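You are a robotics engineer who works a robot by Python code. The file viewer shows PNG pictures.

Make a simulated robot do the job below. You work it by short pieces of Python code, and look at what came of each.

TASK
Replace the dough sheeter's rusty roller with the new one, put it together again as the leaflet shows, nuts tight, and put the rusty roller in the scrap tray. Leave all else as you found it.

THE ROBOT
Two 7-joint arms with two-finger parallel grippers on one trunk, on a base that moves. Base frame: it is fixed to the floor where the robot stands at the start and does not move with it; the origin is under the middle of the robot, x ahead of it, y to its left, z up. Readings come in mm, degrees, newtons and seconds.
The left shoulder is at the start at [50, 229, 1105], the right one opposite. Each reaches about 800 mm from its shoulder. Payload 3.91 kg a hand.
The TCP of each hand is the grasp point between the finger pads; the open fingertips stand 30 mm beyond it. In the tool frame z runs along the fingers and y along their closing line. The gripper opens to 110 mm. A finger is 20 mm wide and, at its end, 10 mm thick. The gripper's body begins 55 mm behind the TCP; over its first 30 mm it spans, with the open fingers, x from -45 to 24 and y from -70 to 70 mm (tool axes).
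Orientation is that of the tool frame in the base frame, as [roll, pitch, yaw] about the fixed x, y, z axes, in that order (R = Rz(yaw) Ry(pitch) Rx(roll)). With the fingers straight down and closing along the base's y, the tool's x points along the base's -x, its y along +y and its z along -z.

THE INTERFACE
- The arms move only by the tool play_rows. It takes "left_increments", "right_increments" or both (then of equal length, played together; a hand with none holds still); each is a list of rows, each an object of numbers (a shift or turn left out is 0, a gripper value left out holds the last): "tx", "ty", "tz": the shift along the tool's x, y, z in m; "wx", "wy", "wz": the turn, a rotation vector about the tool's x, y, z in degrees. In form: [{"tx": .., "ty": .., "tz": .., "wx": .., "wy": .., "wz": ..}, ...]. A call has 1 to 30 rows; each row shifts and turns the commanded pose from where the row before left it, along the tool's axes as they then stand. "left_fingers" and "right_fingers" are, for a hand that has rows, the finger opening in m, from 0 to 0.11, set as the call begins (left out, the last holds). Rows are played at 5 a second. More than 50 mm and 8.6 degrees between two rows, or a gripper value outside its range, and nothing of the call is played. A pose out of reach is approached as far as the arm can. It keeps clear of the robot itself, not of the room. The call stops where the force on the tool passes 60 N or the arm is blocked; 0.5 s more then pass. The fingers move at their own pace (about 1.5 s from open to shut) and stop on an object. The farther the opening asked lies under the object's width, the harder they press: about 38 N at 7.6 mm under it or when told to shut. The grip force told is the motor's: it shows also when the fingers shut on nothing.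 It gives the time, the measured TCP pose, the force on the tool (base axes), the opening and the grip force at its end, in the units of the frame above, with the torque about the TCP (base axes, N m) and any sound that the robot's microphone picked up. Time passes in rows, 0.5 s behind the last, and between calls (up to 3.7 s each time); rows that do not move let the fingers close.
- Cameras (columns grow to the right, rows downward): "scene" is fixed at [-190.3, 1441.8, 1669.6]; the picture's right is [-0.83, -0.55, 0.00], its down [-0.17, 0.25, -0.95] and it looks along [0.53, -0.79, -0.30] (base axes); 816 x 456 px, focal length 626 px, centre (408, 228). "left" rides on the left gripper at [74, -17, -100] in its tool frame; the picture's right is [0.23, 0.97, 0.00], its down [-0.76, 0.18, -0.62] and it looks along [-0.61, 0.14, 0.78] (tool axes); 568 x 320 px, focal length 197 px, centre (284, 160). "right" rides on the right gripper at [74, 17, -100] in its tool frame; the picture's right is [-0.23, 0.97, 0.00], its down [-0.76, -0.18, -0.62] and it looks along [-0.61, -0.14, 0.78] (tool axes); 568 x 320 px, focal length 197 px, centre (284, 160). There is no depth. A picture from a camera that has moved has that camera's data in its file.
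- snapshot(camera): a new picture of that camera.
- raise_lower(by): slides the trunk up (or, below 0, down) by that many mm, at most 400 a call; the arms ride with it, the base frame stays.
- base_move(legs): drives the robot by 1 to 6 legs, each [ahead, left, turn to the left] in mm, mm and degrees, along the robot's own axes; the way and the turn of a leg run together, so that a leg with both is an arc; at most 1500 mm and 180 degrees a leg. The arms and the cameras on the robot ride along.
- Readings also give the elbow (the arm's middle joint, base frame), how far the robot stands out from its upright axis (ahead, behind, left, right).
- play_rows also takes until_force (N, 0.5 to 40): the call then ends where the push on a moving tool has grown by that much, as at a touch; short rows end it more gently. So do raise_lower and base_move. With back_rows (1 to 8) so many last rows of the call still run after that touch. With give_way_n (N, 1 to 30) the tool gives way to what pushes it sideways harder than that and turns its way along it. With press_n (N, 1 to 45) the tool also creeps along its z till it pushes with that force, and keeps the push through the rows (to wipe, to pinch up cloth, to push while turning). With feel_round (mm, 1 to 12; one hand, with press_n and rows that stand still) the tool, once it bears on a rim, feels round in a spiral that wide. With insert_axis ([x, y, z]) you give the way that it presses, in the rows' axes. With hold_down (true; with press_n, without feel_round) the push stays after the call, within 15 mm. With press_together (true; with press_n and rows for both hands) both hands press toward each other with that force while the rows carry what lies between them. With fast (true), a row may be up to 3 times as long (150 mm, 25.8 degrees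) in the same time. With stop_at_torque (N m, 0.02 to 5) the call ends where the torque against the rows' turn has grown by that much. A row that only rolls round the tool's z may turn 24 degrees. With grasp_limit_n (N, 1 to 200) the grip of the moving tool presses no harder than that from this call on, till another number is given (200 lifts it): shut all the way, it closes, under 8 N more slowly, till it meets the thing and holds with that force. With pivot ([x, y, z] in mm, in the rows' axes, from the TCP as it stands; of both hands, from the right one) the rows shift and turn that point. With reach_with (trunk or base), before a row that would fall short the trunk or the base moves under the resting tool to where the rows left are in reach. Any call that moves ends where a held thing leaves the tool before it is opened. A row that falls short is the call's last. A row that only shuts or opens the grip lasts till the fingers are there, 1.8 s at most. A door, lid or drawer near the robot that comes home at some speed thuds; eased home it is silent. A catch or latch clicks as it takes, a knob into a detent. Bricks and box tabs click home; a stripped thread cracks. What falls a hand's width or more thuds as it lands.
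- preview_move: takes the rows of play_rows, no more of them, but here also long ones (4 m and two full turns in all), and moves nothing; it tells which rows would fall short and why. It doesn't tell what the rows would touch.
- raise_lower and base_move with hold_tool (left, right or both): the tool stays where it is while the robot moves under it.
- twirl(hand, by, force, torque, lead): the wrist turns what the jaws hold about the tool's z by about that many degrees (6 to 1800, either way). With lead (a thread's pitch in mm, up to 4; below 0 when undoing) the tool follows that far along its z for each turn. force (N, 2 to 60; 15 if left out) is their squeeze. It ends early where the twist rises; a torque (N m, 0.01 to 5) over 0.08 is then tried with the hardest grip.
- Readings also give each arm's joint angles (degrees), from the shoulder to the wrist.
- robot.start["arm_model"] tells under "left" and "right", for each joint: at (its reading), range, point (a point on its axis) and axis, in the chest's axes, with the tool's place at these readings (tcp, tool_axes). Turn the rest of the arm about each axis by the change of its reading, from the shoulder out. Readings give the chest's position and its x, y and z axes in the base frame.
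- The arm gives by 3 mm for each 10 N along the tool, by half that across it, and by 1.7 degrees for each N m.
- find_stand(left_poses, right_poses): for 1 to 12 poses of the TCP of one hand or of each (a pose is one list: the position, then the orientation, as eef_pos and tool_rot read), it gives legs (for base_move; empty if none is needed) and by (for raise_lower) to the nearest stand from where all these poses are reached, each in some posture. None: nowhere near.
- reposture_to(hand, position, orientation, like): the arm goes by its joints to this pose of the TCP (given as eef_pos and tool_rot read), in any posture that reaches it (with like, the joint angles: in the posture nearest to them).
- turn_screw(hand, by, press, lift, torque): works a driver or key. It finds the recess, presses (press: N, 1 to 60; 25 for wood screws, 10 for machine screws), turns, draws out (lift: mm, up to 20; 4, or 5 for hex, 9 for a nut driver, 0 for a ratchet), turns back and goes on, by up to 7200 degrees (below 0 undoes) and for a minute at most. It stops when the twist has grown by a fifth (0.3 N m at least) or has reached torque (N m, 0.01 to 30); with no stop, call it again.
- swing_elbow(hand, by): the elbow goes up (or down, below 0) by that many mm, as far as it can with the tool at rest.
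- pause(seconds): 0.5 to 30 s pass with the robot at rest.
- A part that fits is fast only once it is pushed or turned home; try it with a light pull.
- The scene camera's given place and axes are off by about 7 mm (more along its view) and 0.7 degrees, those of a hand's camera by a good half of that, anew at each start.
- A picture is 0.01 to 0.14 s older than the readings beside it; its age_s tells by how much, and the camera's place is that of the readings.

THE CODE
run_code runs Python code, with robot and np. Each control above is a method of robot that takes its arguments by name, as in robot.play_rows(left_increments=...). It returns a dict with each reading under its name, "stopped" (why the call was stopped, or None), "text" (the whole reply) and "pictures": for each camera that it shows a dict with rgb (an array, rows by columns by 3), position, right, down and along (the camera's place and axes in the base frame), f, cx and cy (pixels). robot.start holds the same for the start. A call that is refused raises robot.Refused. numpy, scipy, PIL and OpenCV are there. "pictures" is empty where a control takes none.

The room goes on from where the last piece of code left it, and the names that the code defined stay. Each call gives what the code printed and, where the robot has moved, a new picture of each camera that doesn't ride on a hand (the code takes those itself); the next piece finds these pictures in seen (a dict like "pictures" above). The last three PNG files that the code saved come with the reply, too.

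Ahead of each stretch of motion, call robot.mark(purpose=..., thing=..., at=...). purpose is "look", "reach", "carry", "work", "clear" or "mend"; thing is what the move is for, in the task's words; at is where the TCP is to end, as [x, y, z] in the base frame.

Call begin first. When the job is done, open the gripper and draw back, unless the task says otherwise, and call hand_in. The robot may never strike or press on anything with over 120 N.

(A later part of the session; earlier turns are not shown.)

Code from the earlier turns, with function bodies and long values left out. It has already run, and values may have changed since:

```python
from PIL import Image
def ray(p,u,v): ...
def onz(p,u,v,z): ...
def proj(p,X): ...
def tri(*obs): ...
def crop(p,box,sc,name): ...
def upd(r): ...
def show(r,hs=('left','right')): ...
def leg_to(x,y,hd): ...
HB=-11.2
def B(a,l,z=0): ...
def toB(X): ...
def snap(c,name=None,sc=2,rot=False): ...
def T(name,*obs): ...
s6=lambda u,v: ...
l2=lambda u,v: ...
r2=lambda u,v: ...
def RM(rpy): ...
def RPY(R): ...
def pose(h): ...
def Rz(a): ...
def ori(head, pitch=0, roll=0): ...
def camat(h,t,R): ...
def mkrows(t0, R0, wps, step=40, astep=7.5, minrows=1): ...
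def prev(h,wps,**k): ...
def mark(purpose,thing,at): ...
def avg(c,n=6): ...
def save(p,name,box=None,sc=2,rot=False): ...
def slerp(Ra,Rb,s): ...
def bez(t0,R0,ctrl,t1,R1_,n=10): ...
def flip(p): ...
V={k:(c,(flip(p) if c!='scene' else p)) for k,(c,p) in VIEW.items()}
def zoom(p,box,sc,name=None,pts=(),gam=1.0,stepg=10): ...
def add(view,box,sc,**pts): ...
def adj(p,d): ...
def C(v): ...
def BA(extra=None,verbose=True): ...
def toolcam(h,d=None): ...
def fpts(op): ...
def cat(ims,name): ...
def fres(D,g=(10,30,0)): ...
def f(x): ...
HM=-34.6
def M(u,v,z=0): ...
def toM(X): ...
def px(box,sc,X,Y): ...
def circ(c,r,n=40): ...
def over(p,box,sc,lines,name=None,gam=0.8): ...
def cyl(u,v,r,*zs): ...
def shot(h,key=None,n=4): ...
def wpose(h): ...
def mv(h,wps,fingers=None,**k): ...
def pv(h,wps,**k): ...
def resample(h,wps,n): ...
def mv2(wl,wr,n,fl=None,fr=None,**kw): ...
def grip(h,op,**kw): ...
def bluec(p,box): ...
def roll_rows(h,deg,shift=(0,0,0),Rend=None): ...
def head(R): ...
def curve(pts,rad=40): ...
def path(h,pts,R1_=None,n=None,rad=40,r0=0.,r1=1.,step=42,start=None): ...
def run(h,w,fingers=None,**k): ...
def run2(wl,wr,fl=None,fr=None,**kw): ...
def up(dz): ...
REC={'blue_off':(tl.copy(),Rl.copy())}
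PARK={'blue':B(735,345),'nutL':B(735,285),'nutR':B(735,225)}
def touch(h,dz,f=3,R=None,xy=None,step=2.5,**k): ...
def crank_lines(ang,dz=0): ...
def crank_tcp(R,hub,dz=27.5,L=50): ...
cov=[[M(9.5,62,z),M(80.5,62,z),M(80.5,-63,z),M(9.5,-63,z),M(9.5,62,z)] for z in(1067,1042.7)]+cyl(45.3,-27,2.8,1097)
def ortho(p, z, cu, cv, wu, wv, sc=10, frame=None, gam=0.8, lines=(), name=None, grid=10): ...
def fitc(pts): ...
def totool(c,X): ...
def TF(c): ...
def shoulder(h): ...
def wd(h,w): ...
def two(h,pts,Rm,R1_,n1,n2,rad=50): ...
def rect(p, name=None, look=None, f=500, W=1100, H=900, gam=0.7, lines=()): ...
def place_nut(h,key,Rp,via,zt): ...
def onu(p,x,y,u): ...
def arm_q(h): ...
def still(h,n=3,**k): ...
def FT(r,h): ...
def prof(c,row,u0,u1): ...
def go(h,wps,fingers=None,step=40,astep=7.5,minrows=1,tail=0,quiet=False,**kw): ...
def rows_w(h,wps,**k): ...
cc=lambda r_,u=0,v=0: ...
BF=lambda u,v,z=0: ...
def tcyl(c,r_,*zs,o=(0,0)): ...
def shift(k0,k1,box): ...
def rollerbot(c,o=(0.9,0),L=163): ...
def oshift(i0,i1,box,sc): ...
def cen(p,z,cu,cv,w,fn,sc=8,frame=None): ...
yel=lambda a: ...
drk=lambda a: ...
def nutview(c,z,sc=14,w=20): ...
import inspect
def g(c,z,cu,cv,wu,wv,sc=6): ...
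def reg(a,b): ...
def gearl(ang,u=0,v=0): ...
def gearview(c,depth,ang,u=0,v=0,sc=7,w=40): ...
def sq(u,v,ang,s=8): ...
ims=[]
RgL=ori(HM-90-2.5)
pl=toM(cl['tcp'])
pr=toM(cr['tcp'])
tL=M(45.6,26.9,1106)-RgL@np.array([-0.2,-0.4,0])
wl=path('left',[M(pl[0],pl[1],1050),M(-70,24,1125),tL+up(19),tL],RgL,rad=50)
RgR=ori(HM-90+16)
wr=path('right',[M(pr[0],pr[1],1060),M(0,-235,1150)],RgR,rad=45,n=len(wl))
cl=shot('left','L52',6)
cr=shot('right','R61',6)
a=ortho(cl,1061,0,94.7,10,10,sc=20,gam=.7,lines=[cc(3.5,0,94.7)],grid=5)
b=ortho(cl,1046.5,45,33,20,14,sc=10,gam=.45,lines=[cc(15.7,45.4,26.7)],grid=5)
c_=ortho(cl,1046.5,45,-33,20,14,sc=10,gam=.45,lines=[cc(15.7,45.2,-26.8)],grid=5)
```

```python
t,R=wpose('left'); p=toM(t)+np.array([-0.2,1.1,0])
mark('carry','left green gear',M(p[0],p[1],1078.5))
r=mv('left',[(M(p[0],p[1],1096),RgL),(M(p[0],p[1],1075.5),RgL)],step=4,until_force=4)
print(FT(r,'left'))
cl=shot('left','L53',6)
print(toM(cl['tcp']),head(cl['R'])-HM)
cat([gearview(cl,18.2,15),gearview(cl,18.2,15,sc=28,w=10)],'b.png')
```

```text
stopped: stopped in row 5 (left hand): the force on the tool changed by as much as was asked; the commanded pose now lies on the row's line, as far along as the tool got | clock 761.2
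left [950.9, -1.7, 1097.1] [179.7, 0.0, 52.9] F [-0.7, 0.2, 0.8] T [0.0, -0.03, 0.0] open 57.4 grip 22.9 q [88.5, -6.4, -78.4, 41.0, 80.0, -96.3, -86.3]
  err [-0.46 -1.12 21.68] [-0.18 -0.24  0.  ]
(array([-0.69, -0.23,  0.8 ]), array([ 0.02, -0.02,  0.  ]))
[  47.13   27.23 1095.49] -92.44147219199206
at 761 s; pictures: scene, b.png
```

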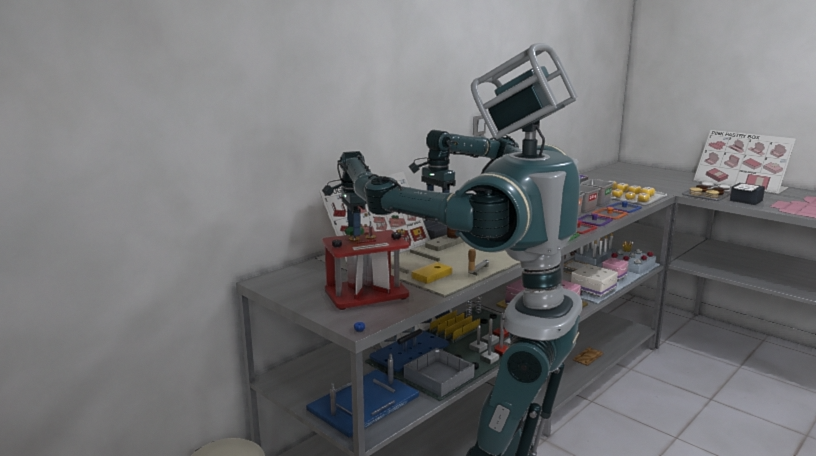

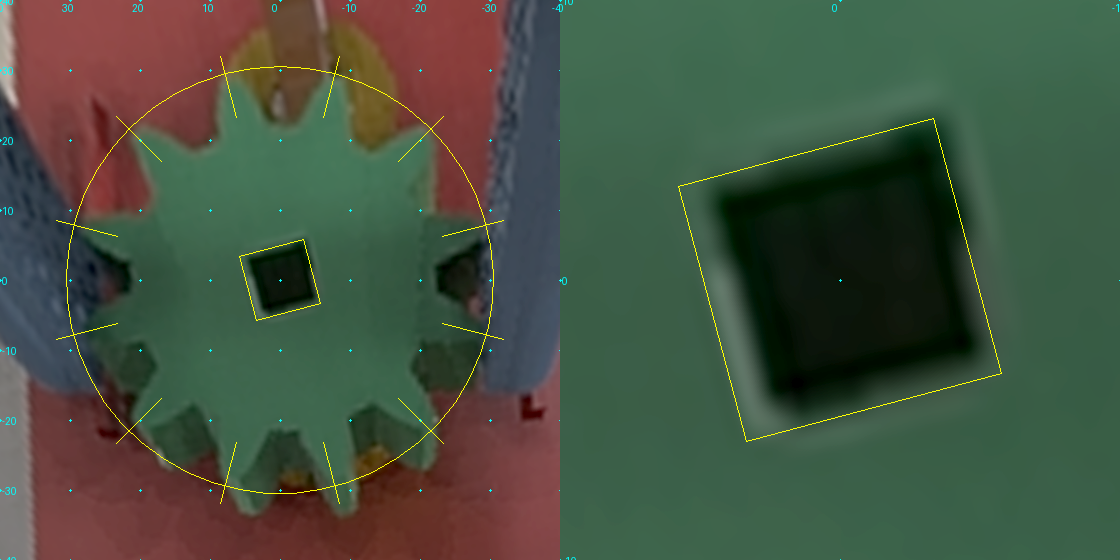

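```python
a=ortho(cl,1061,0,94.7,10,10,sc=20,gam=.7,lines=[cc(3.5,0,94.7)],grid=5)
c_=ortho(cl,1046.5,45,-30,20,20,sc=10,gam=.45,lines=[cc(15.7,45.2,-26.8)],grid=5)
cat([a,c_],'a.png')
for k in ['L45','L46','L52']:
    print(k, reg(g(C(k),1042.5,-36,35,16,24),g(cl,1042.5,-36,35,16,24)))
print(toM(TF(cl)(0.3,-0.4,32)))
# reference: the picture taken when this gear was held on its shaft before removal
for k in V:
    h,q=V[k]; p_=toM(q['tcp'])
    if h=='left' and abs(p_[0]-45)<6 and abs(abs(p_[1])-27)<6: print(k,p_,head(q['R'])-HM)
```

```text
L45 (np.float32(-0.043522898), np.float32(1.0516963), 0.9738206938657177)
L46 (np.float32(0.53643286), np.float32(0.8886597), 0.9717767992649282)
L52 (np.float32(0.51370794), np.float32(1.8406248), 0.9756047482763008)
[  46.88   27.03 1063.49]
Traceback (most recent call last):
  File "code117", line 9, in <module>
    h,q=V[k]; p_=toM(q['tcp'])
                     ~^^^^^^^
KeyError: 'tcp'
at 761 s; pictures: a.png
```

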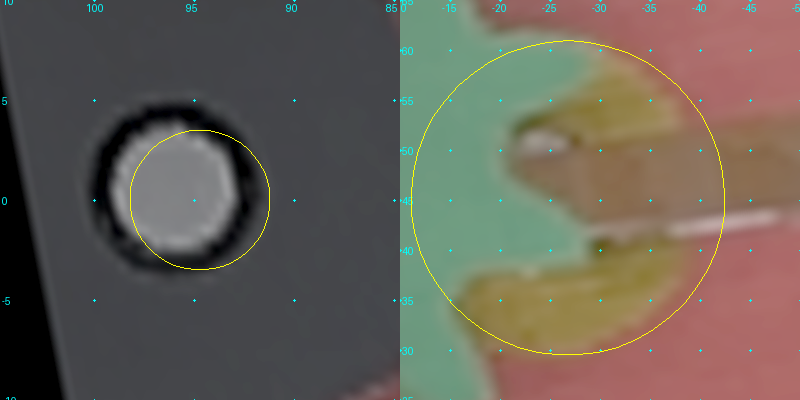

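```python
for k in V:
    h,q=V[k]
    if 'tcp' not in q: continue
    p_=toM(q['tcp'])
    if abs(p_[0]-45)<8 and abs(abs(p_[1])-27)<8: print(k,p_,round(head(q['R'])-HM,1))
```

```text
L3 [  45.02  -27.04 1149.87] -0.1
L4 [  45.2   -25.94 1116.3 ] 0.1
L5 [  45.52  -25.6  1118.22] -0.0
L6 [  45.32  -24.65 1121.89] 120.5
L7 [  45.93  -26.34 1122.83] -59.4
L8 [  44.48  -25.95 1127.86] 120.8
L14 [  46.39  -19.31 1140.19] -90.1
L15 [  44.43  -28.22 1077.85] -73.1
L16 [  44.37  -28.27 1077.75] -73.1
L17 [  46.02  -27.92 1134.16] -73.1
L19 [  46.16   26.76 1115.27] -94.2
L20 [  45.78   25.98 1078.13] -94.8
L21 [  45.56   26.53 1077.84] -95.1
L22 [  44.71   27.03 1103.58] -95.2
R28 [  43.98   24.05 1151.03] 54.8
R29 [  45.44   23.86 1037.12] 55.2
R30 [  44.34   26.25 1037.54] 55.1
R31 [  43.25   26.65 1071.48] 55.1
R32 [  43.27   28.6  1222.03] 55.2
R40 [  43.62   27.85 1222.16] 55.0
R41 [  44.05   27.1  1073.26] 55.1
R42 [  44.33   27.94 1037.04] 55.1
R43 [  43.69   24.23 1151.86] 55.0
L52 [  46.16   25.79 1105.38] -92.6
L53 [  47.13   27.23 1095.49] -92.4
at 761 s; pictures: none, as the robot has not moved
```

```python
for k in ['L20','L21','L22','L19']:
    c=C(k)
    print(k,toM(c['tcp']),reg(g(c,1042.5,-33,35,13,24),g(cl,1042.5,-33,35,13,24)))
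cat([gearview(C('L21'),18.2,15,sc=28,w=10),gearview(C('L22'),18.2,15,sc=28,w=10)],'b.png')
cat([ortho(C('L19'),1060.5,45,27,10,10,sc=22,lines=[sq(45.4,26.7,10,8.6)],grid=5),ortho(C('L19'),1061,0,94.7,10,10,sc=22,lines=[cc(3.5,0,94.7)],grid=5)],'a.png')
```

```text
L20 [  45.78   25.98 1078.13] (np.float32(0.688169), np.float32(1.4865837), 0.9580404660558473)
L21 [  45.56   26.53 1077.84] (np.float32(0.7589845), np.float32(0.6456619), 0.9564921310783313)
Traceback (most recent call last):
  File "code119", line 3, in <module>
    print(k,toM(c['tcp']),reg(g(c,1042.5,-33,35,13,24),g(cl,1042.5,-33,35,13,24)))
                          ~~~^^^^^^^^^^^^^^^^^^^^^^^^^^^^^^^^^^^^^^^^^^^^^^^^^^^^
  File "code106", line 4, in reg
    cc_,W=cv2.findTransformECC(a[20:,20:].copy(),b[20:,20:].copy(),W,cv2.MOTION_TRANSLATION,(3,200,1e-6),None,5)
          ~~~~~~~~~~~~~~~~~~~~^^^^^^^^^^^^^^^^^^^^^^^^^^^^^^^^^^^^^^^^^^^^^^^^^^^^^^^^^^^^^^^^^^^^^^^^^^^^^^^^^^
cv2.error: OpenCV(4.12.0) /io/opencv/modules/video/src/ecc.cpp:589: error: (-7:Iterations do not converge) The algorithm stopped before its convergence. The correlation is going to be minimized. Images may be uncorrelated or non-overlapped in function 'findTransformECC'
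at 761 s; pictures: none, as the robot has not moved
```

```python
mark('work','left green gear',M(45.4,26.7,1079))
t,R=pose('left'); d=R.T@(Rz(HM)@np.array([-0.8,0.9,0]))/1000
rows=[dict(tx=d[0]/2,ty=d[1]/2)]*2+[dict(tx=0.)]*8
r=upd(robot.play_rows(left_increments=rows,press_n=5)); show(r,('left',)); print(FT(r,'left'))
cl=shot('left','L54',6)
print(toM(cl['tcp']),head(cl['R'])-HM)
cat([gearview(cl,18.2,15),gearview(cl,18.2,15,sc=28,w=10)],'b.png')
```

```text
stopped: None | clock 763.5
left [950.5, -1.4, 1097.0] [179.7, 0.0, 52.9] F [0.3, 0.3, 3.5] T [-0.02, -0.01, 0.03] open 57.4 grip 22.3 q [88.4, -6.2, -78.3, 41.3, 79.9, -96.2, -86.1]
(array([ 0.43, -0.37,  4.65]), array([-0.01, -0.02,  0.03]))
[  46.7    27.29 1095.44] -92.42480425816225
at 763 s; pictures: scene, b.png
```

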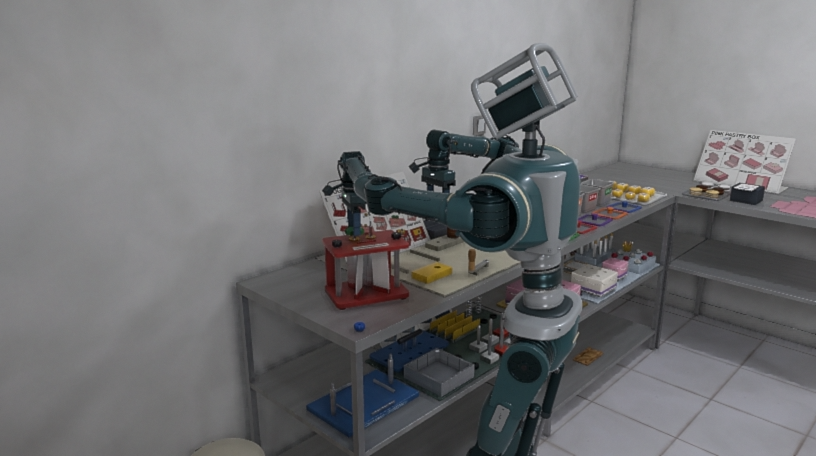

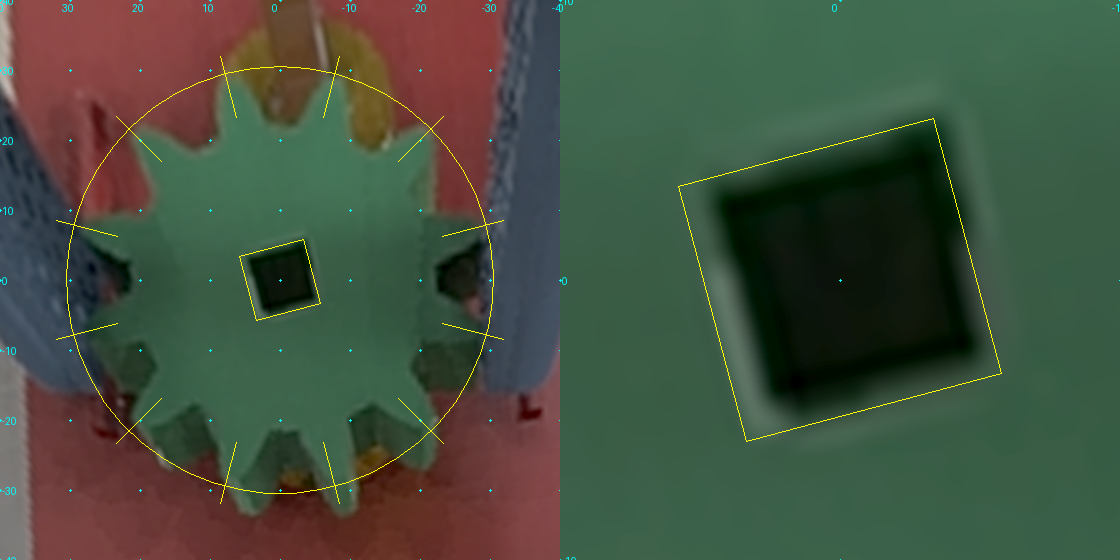

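```python
r=upd(robot.play_rows(left_increments=[dict(tx=0.)]*3,press_n=6,feel_round=3))
print([l for l in r['text'].split('\n') if 'went' in l or 'heard' in l or 'stopped' in l]); show(r,('left',)); print(FT(r,'left'))
cl=shot('left','L55',6)
print(toM(cl['tcp']),head(cl['R'])-HM)
cat([gearview(cl,18.2,15),gearview(cl,18.2,15,sc=28,w=10)],'b.png')
```

```text
['the left tool went since the first touch: [0.7, 3.1, -15.0]', 'stopped in row 3 (left hand): it sank and bears again, or is held from two sides; the commanded pose is now the measured one']
stopped: stopped in row 3 (left hand): it sank and bears again, or is held from two sides; the commanded pose is now the measured one | clock 769.2
left [952.2, 2.5, 1081.5] [179.9, 0.5, 52.9] F [0.5, 0.6, -0.3] T [0.01, -0.01, 0.01] open 57.4 grip 23.1 q [86.6, -5.8, -78.0, 41.4, 78.9, -95.4, -86.6]
(array([ 0.25, -0.13,  4.26]), array([ 0.01, -0.  ,  0.01]))
[  44.72   29.05 1080.5 ] -92.50957503926699
at 769 s; pictures: scene, b.png
```

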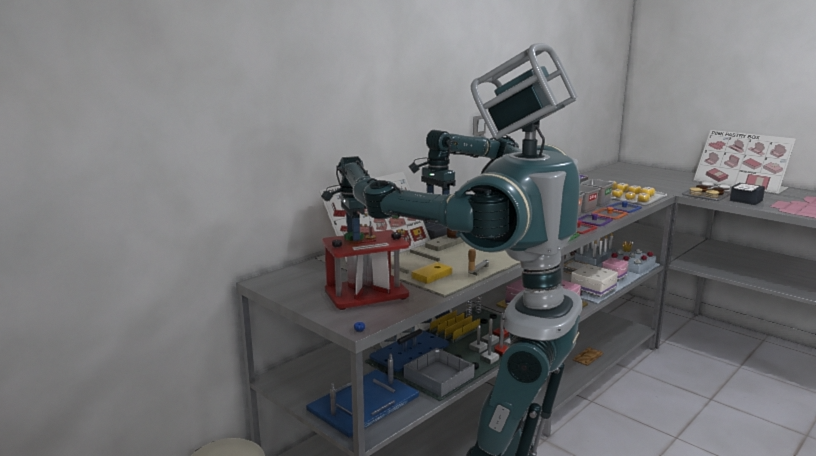

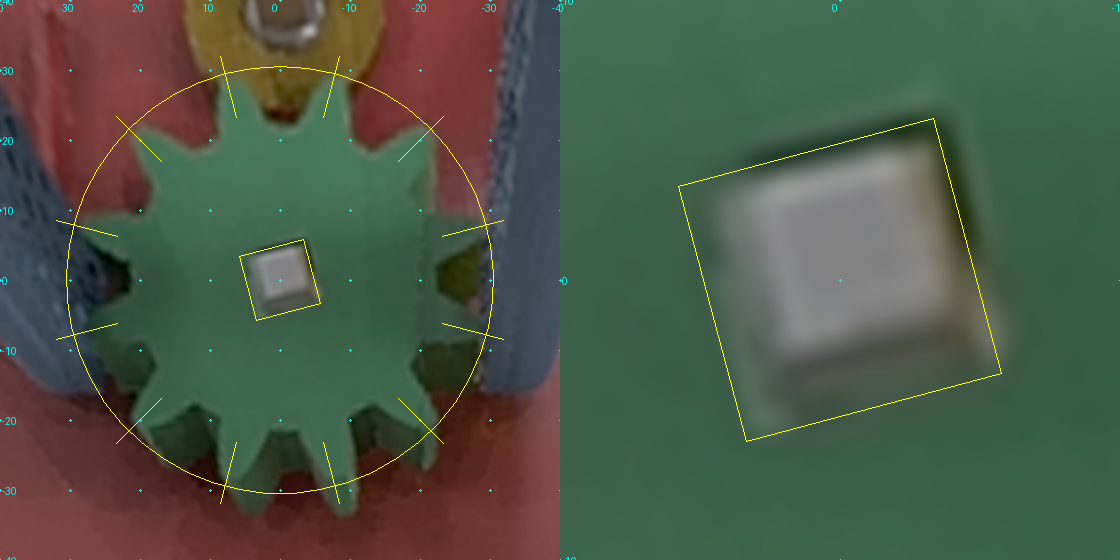

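```python
mark('clear','left green gear',toM(cl['tcp'])*0+cl['tcp']+up(50))
r=grip('left',70)
pl=toM(cl['tcp']); bl=PARK['blue']+up(934)
cr=shot('right','R62')
wl=path('left',[M(pl[0],pl[1],1125),M(-150,90,1125),bl+up(80),bl],ori(HM),rad=45,r0=.12,n=14)
wr=path('right',[M(30,-120,1155),M(45.2,-60,1150)],ori(HM-90+17),rad=45,n=8)
wr=[wpose('right')]*3+wr
print([np.round(toM(t)) for t,R in wl]);print([np.round(toM(t)) for t,R in wr]); print(wd('left',wl),wd('right',wr))
pv('left',wl,step=49.5,astep=8.5); pv('right',wr,step=49.5,astep=8.5)
print(len(rows_w('left',wl,step=49.5,astep=8.5)),len(rows_w('right',wr,step=49.5,astep=8.5)))
cl=shot('left','L56',6)
ortho(cl,1060.5,45,5,42,60,sc=8,gam=.7,lines=gearl(12.5,45.4,26.7),name='a.png')
```

```text
stopped: None | clock 769.8
left [952.1, 2.5, 1081.5] [179.9, 0.5, 52.9] F [-0.7, -0.1, -0.4] T [0.01, -0.04, 0.02] open 69.7 grip 0.0 q [86.6, -5.8, -78.0, 41.4, 78.9, -95.4, -86.6]
[array([  45.,   29., 1098.]), array([  28.,   34., 1122.]), array([  -3.,   44., 1125.]), array([ -35.,   54., 1125.]), array([ -66.,   64., 1125.]), array([ -97.,   73., 1125.]), array([-128.,   83., 1122.]), array([-155.,   90., 1105.]), array([-171.,   93., 1078.]), array([-185.,   94., 1048.]), array([-195.,   96., 1017.]), array([-200.,   96.,  985.]), array([-200.,   97.,  952.]), array([-200.,   97.,  934.])]
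[array([   0., -234., 1150.]), array([   0., -234., 1150.]), array([   0., -234., 1150.]), array([   4., -221., 1150.]), array([  10., -196., 1151.]), array([  17., -172., 1153.]), array([  23., -147., 1154.]), array([  29., -123., 1154.]), array([  36.,  -98., 1153.]), array([  42.,  -73., 1151.]), array([  45.,  -60., 1150.])]
[585, 571, 544, 518, 492, 467, 443, 421, 407, 397, 392, 394, 402, 407] [331, 331, 331, 343, 365, 388, 411, 434, 457, 480, 492]
14 rows: every row is in reach
11 rows: right hand would fall short: row 9, 10, 11 (row 9: the arm would meet the other arm; short by 7.0 mm and 0.0 degrees; the last pose is in reach with the trunk moved by -100.0 mm; with reach_with the robot looks for a place from which the rows are in reach)
14 11
at 770 s; pictures: scene, a.png
```

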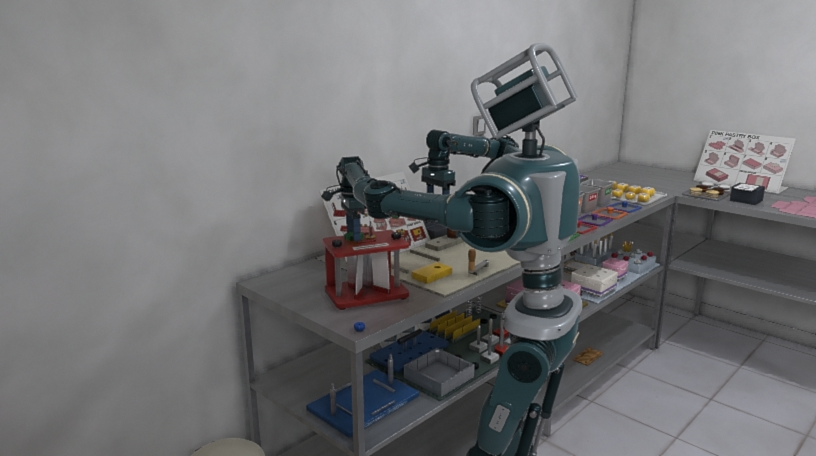

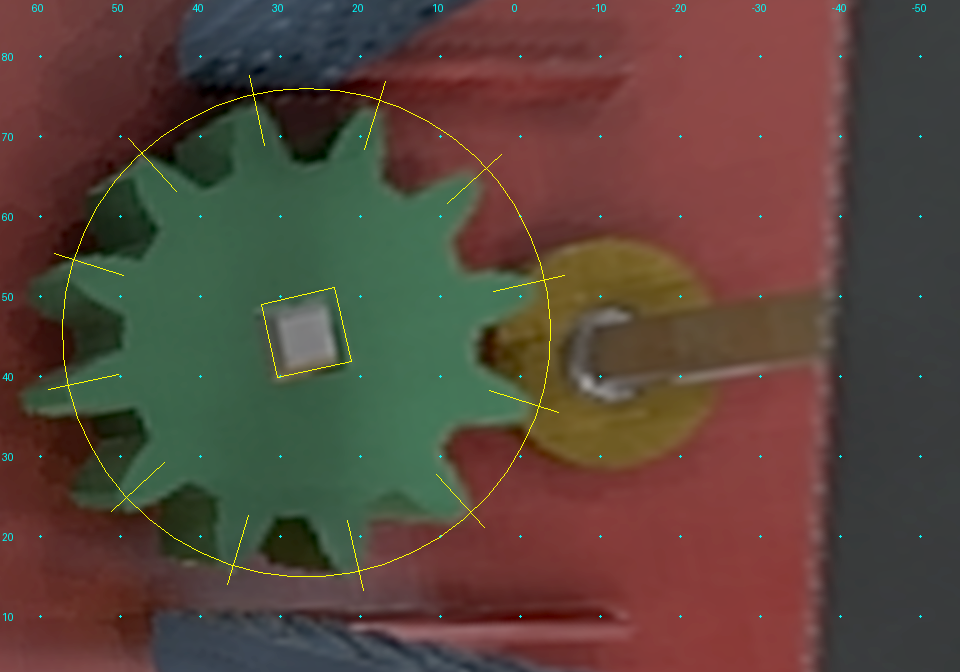

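```python
def pv2(wl,wr):
    a=rows_w('left',wl,step=49.5,astep=8.5);b=rows_w('right',wr,step=49.5,astep=8.5);n=max(len(a),len(b))
    a+=[dict(tx=0.)]*(n-len(a));b+=[dict(tx=0.)]*(n-len(b))
    r=robot.preview_move(left_increments=a[:30],right_increments=b[:30]); print(r['text']); return 'every row is in reach' in r['text']
if pv2(wl,wr):
    mark('carry','right green gear',M(45.2,-60,1150))
    r=run2(wl,wr)
    cr=shot('right','R63',6); cl=shot('left','L57',6)
    print(toM(cr['tcp']),head(cr['R'])-HM)
    Image.fromarray(cr['rgb']).resize((1136,640),Image.BICUBIC).save('a.png')
    cat([ortho(cr,1078,45,-27,12,12,sc=18,gam=.8,lines=[sq(45.2,-26.8,1.8)],grid=5),ortho(cr,1097.5,45,-27,12,12,sc=18,gam=.8,lines=[cc(3,45.2,-26.8)],grid=5),ortho(cr,1046.5,45,-27,18,18,sc=12,gam=.8,lines=[cc(15.7,45.2,-26.8),sq(45.2,-26.8,1.8)],grid=5)],'b.png')
    cat([gearview(cr,19.5,-15),gearview(cr,19.5,-15,sc=28,w=10)],'c.png')
```

```text
every row is in reach
stopped: None | clock 773.1
left [789.3, 198.4, 932.0] [-179.9, 0.1, 145.3] F [0.6, 0.8, -0.1] T [-0.02, 0.0, 0.01] open 69.7 grip 0.0 q [62.0, 43.7, -79.4, 102.8, 68.5, -85.5, 17.6]
right [900.3, -71.7, 1150.0] [-179.9, -0.1, 72.2] F [0.4, -1.0, 0.6] T [0.01, 0.03, 0.01] open 57.9 grip 22.3 q [93.3, 22.9, -80.4, 79.9, -88.8, 101.2, -9.0]
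[  44.56  -60.83 1149.39] -73.1289989333838
at 773 s; pictures: scene, a.png, b.png, c.png
```

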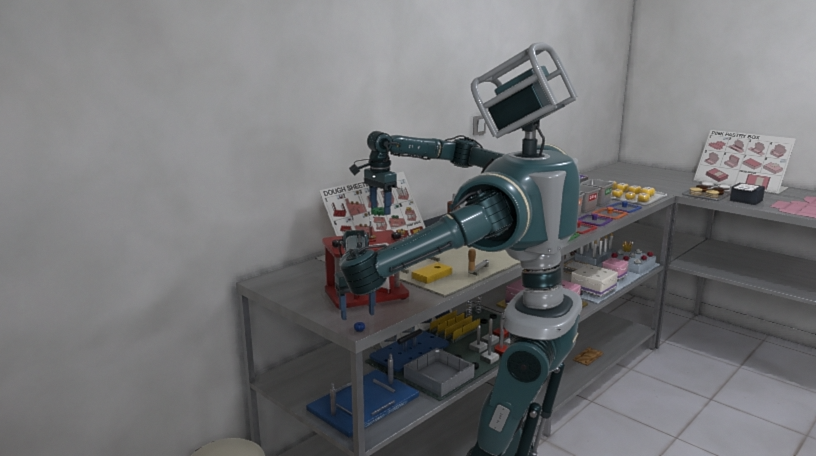

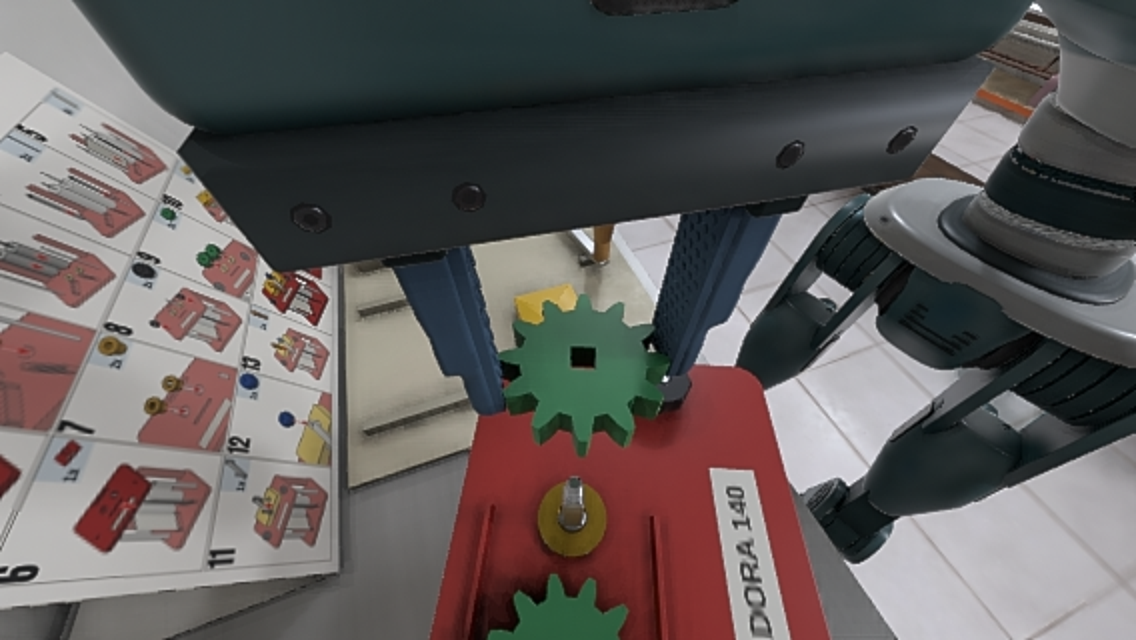

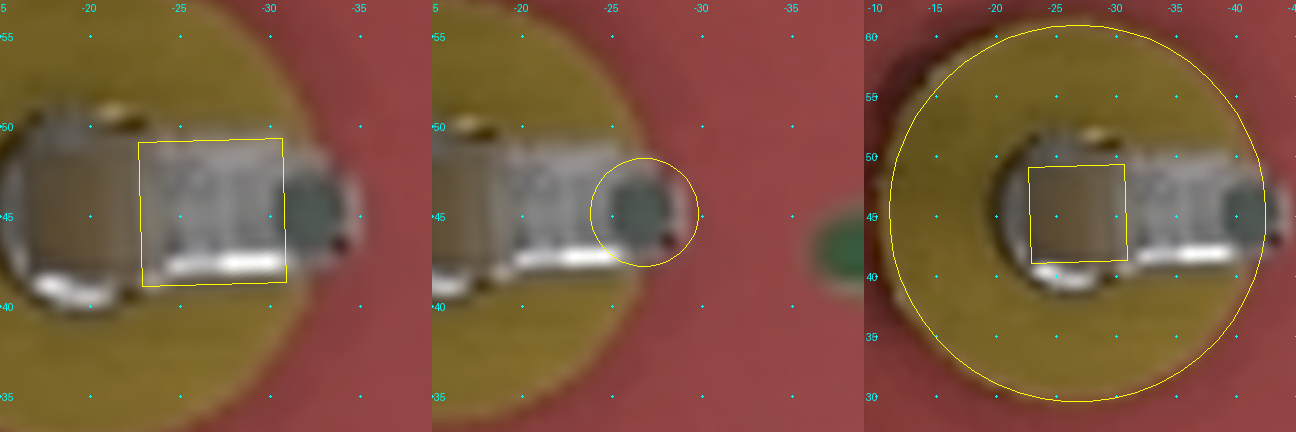

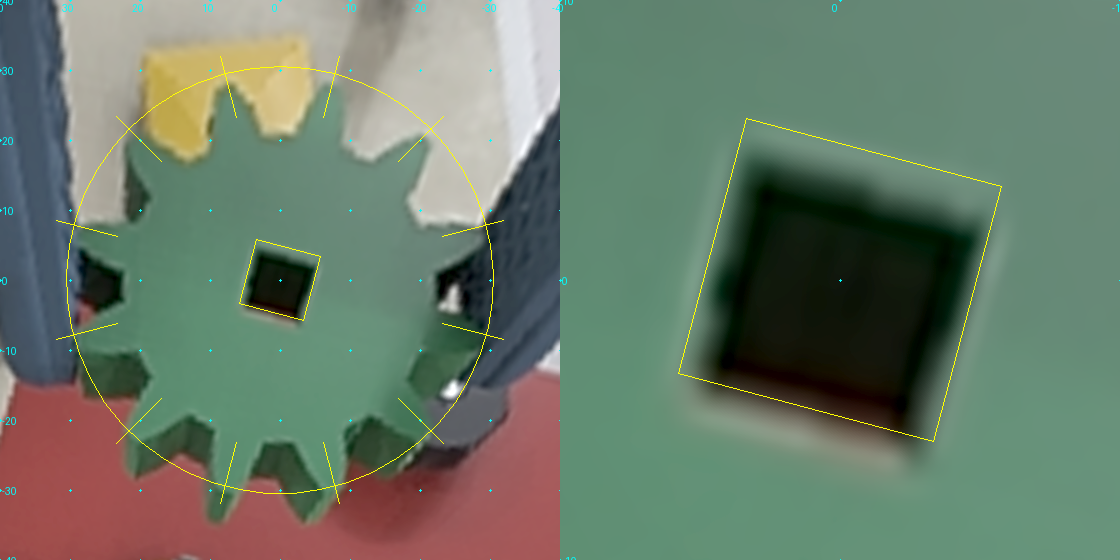

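```python
RgR=ori(HM-90+17)
tR=M(45.2,-26.9,0)-RgR@np.array([0.9,0.1,0])
mark('carry','right green gear',tR+up(1080))
r=mv('right',[(tR+up(1145)+Rz(HM)@np.array([0,-8,0]),RgR),(tR+up(1137),RgR)],step=20)
cr=shot('right','R64',6)
print(toM(TF(cr)(-0.9,0.1,33)),head(cr['R'])-HM)
a=C('R63')
print(reg(g(a,1042.5,-36,-15,16,24),g(cr,1042.5,-36,-15,16,24)), reg(g(a,1060.5,45,10,22,12),g(cr,1060.5,45,10,22,12)))
Image.fromarray(cr['rgb']).resize((1136,640),Image.BICUBIC).save('a.png')
```

```text
stopped: None | clock 774.1
right [918.9, -43.8, 1138.4] [179.8, 0.3, 72.7] F [0.6, -0.1, 0.0] T [0.0, 0.0, 0.01] open 57.9 grip 22.6 q [92.8, 16.4, -81.7, 71.1, -90.6, 99.7, -12.1]
  err [-0.82  1.17  0.79] [-0.35 -0.1   0.3 ]
[  45.32  -25.85 1103.68] -72.67504043581053
(np.float32(0.77928835), np.float32(1.19875), 0.9887402213277108) (np.float32(0.49899662), np.float32(1.073299), 0.8809045290438915)
at 774 s; pictures: scene, a.png
```

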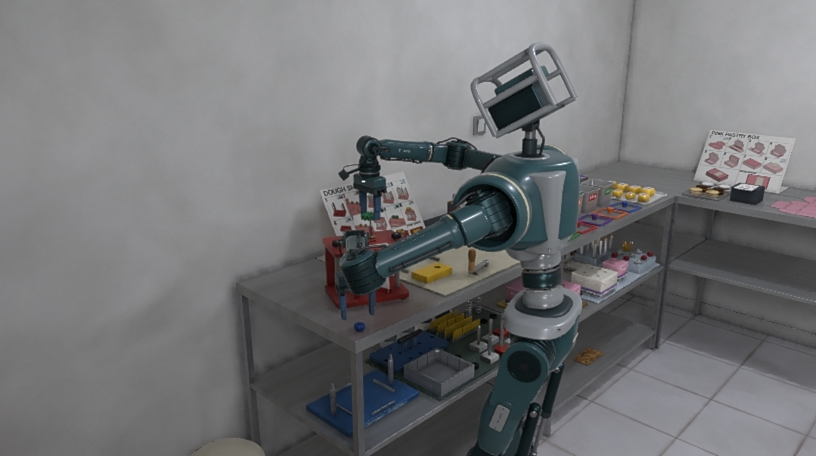

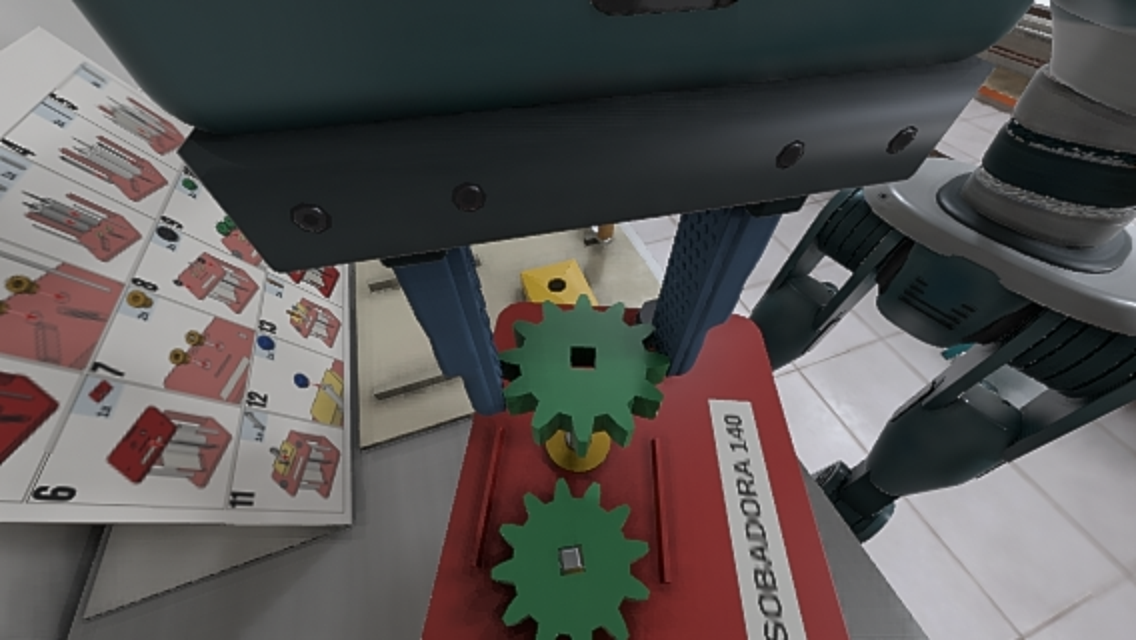

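```python
t,R=wpose('right'); p=toM(t)+np.array([0.5,0.1,0])
r=mv('right',[(M(p[0],p[1],1076.5),RgR)],step=4.5,until_force=4)
print(FT(r,'right'))
cr=shot('right','R65',6)
print(toM(cr['tcp']),head(cr['R'])-HM)
cat([gearview(cr,19.5,-15),gearview(cr,19.5,-15,sc=28,w=10)],'c.png')
Image.fromarray(cr['rgb']).resize((1136,640),Image.BICUBIC).save('a.png')
```

```text
stopped: stopped in row 14 (right hand): the force on the tool changed by as much as was asked; the commanded pose now lies on the row's line, as far along as the tool got | clock 777.7
right [919.1, -44.2, 1080.2] [179.9, 0.0, 72.3] F [0.9, -0.3, -0.3] T [0.02, 0.0, 0.0] open 57.9 grip 22.3 q [87.5, 17.2, -84.1, 72.4, -93.8, 94.2, -11.7]
  err [-0.27 -0.2   1.98] [-0.03 -0.1  -0.1 ]
(array([ 0.91,  0.26, -0.3 ]), array([0.02, 0.01, 0.  ]))
[  45.23  -28.58 1079.39] -73.03010409348465
at 778 s; pictures: scene, c.png, a.png
```

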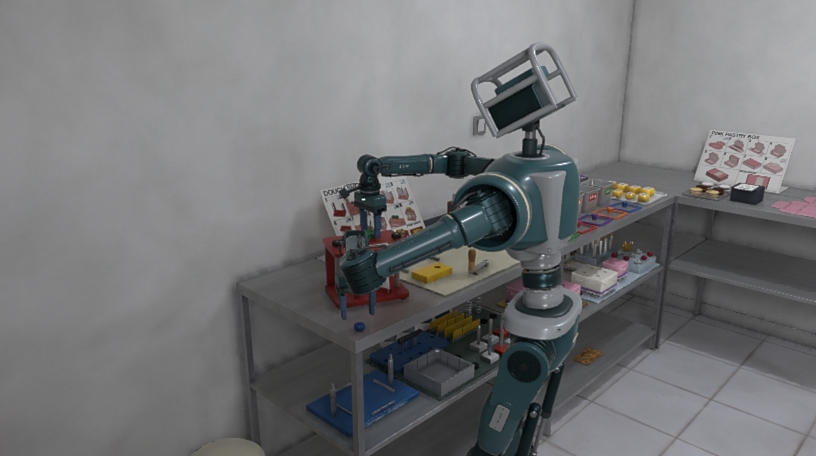

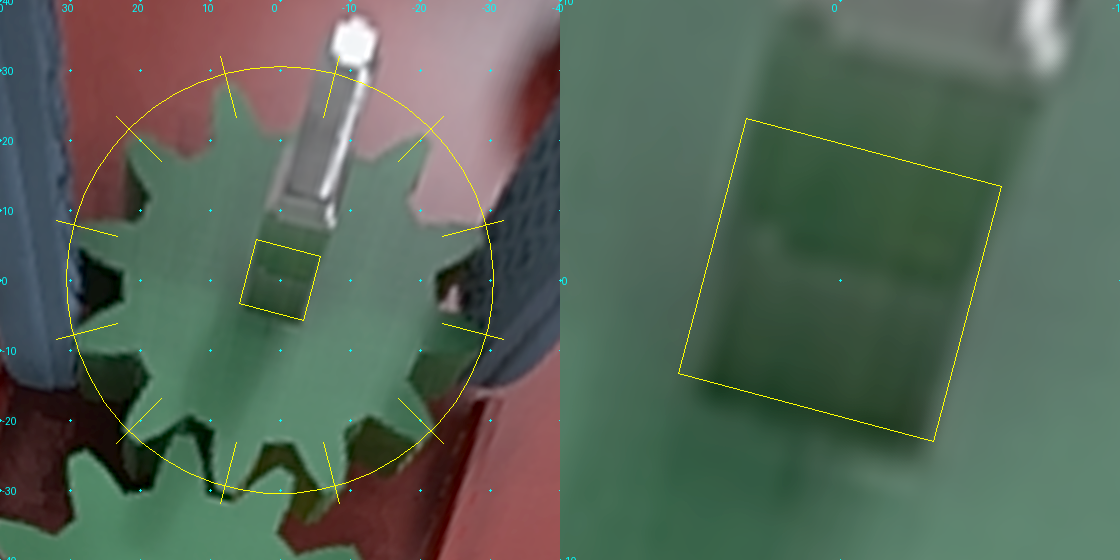

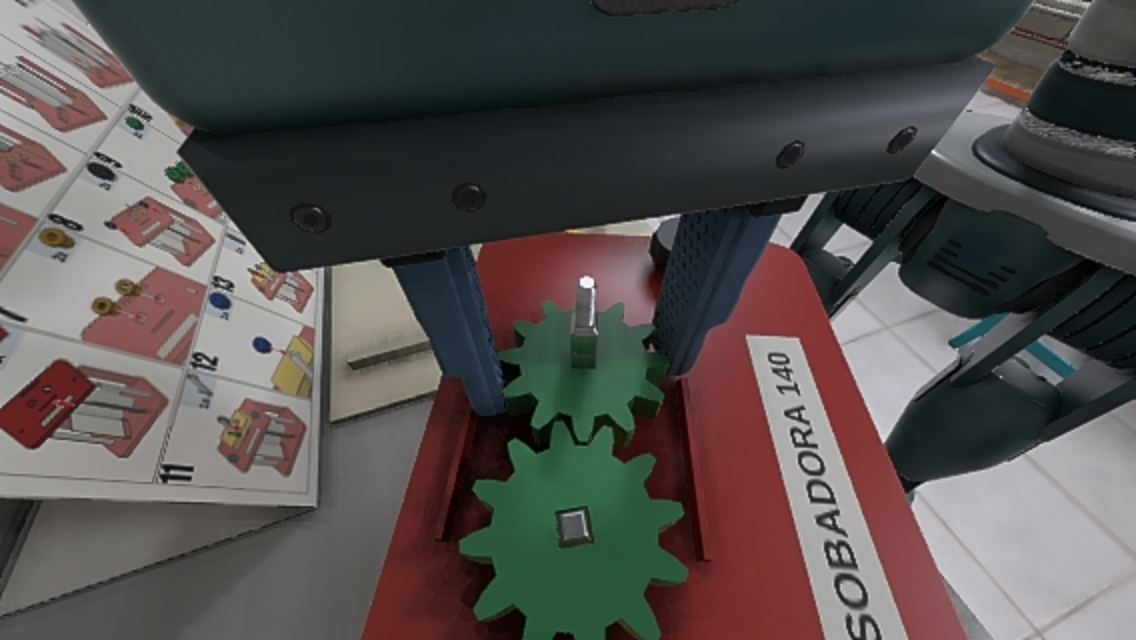

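```python
mark('clear','right green gear',cr['tcp']+up(60))
r=grip('right',70)
cr=shot('right','R66',6)
ortho(cr,1060.5,45,0,40,65,sc=8,gam=.7,name='a.png')
pr=toM(cr['tcp']); cv=PARK['cover']+up(955); pc=toM(cv)
wr=path('right',[M(pr[0],pr[1],1150),M(pc[0],pc[1]-5,1150),cv+up(60),cv],ori(HB-90),rad=40)
print([np.round(toM(t)) for t,R in wr]); print(wd('right',wr))
pv('right',wr,step=49.5,astep=8.5)
mark('reach','yellow cover',cv)
r=run('right',wr,90)
cr=shot('right','R67',6)
print(cr['tcp'],head(cr['R'])-HB)
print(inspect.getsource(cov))
Image.fromarray(cr['rgb']).resize((1136,640),Image.BICUBIC).save('b.png')
def covl(u=0,v=0,a=0):
    P=np.array([(62.5,35.7),(62.5,-35.7),(-62.5,-35.7),(-62.5,35.7),(62.5,35.7)]); Rr=Rz(a)[:2,:2]
    return [[tuple(Rr@p+[u,v]) for p in P],cc(11,*(Rr@np.array([26.8,0])+[u,v]))]
ortho(cr,cr['tcp'][2]-892,0,0,75,55,sc=6,frame=TF(cr),lines=covl(),name='c.png')
```

```text
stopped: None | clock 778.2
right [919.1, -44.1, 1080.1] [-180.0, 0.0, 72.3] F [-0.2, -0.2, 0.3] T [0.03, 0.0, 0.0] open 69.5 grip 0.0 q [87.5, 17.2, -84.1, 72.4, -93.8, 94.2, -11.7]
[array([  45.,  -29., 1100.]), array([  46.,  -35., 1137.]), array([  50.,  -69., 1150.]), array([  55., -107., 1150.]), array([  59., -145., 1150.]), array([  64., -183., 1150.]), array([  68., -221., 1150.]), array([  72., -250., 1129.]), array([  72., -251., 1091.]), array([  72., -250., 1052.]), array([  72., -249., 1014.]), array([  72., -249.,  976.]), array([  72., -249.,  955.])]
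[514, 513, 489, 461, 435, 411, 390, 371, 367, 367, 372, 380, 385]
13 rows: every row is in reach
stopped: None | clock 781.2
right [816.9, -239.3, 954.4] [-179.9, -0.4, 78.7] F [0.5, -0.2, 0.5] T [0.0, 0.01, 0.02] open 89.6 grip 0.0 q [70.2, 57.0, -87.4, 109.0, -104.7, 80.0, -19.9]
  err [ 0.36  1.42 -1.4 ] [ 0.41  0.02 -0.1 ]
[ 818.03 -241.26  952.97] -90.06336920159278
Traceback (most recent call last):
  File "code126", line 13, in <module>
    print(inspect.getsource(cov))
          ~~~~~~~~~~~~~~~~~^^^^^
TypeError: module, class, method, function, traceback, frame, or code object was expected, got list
at 781 s; pictures: scene, a.png
```

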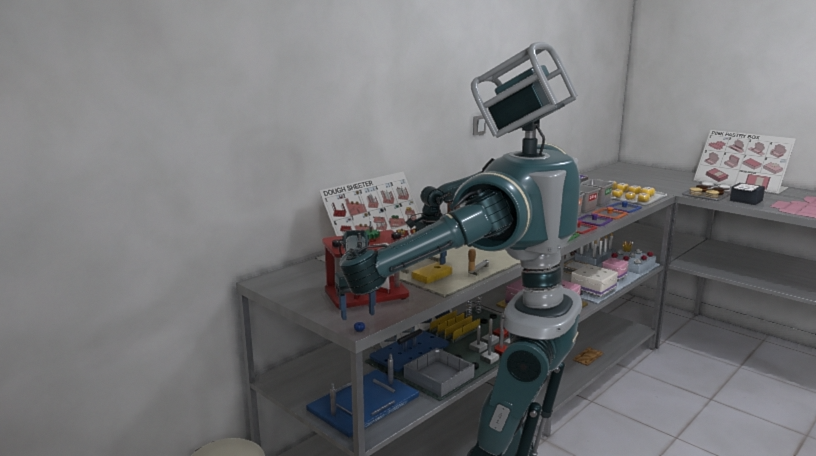

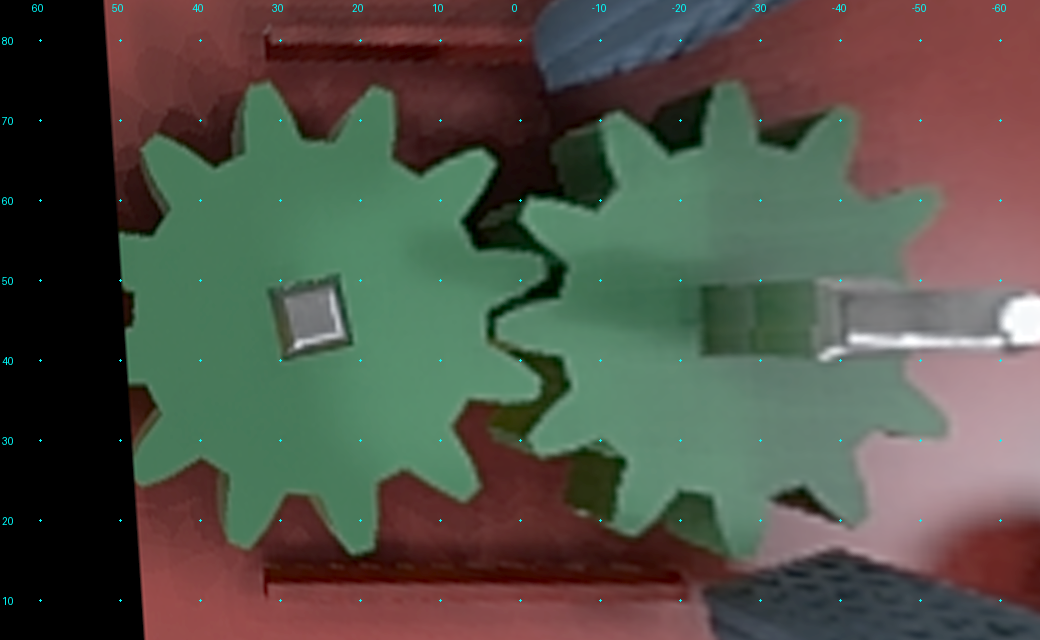

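```python
Image.fromarray(cr['rgb']).resize((1136,640),Image.BICUBIC).save('b.png')
def covl(u=0,v=0,a=0):
    P=np.array([(62.5,35.7),(62.5,-35.7),(-62.5,-35.7),(-62.5,35.7),(62.5,35.7)]); Rr=Rz(a)[:2,:2]
    return [[tuple(Rr@p+[u,v]) for p in P],cc(11,*(Rr@np.array([26.8,0])+[u,v]))]
ortho(cr,cr['tcp'][2]-892,0,0,75,55,sc=6,frame=TF(cr),lines=covl(),name='c.png')
```

```text
at 781 s; pictures: b.png, c.png
```

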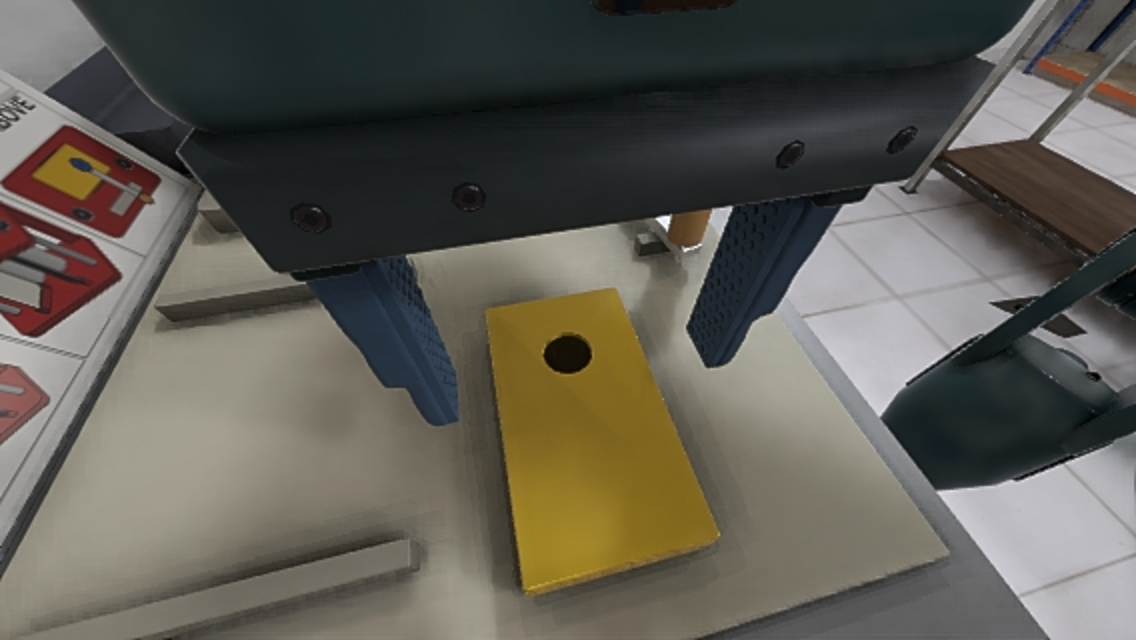

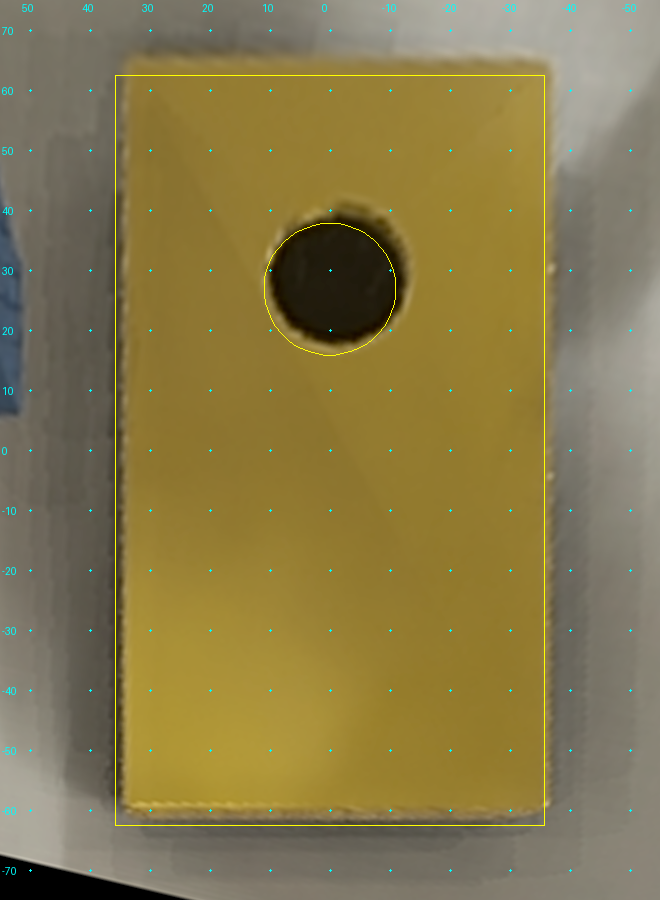

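```python
t=TF(cr)(2.6,-1.3,60); t[2]=906.5
mark('reach','yellow cover',t)
r=run('right',path('right',[t],ori(HB-90.3),n=3))
r=grip('right',0,grasp_limit_n=22)
cr=shot('right','R68',6)
print(cr['tcp'],head(cr['R'])-HB)
ortho(cr,cr['tcp'][2]-892,0,0,75,55,sc=6,frame=TF(cr),lines=covl(),name='c.png')
print(toM(REC['cover_on'][0]),head(REC['cover_on'][1])-HM)
```

```text
stopped: None | clock 782.2
right [814.5, -242.6, 907.4] [-179.9, 0.4, 78.7] F [0.6, -0.5, -0.3] T [0.01, 0.01, 0.02] open 89.6 grip 0.0 q [65.5, 55.1, -89.6, 105.2, -109.1, 75.2, -20.2]
  err [-0.65 -1.54 -0.53] [-0.37  0.18  0.2 ]
stopped: None | clock 783.6
right [814.5, -242.4, 907.5] [-179.9, 0.4, 78.7] F [0.5, 0.2, -0.3] T [0.03, 0.02, -0.02] open 71.6 grip 22.5 q [65.5, 55.1, -89.6, 105.2, -109.1, 75.3, -20.2]
[ 814.66 -244.45  907.34] -90.03841827225807
[  45.51    0.73 1080.52] -90.0
at 784 s; pictures: scene, c.png
```

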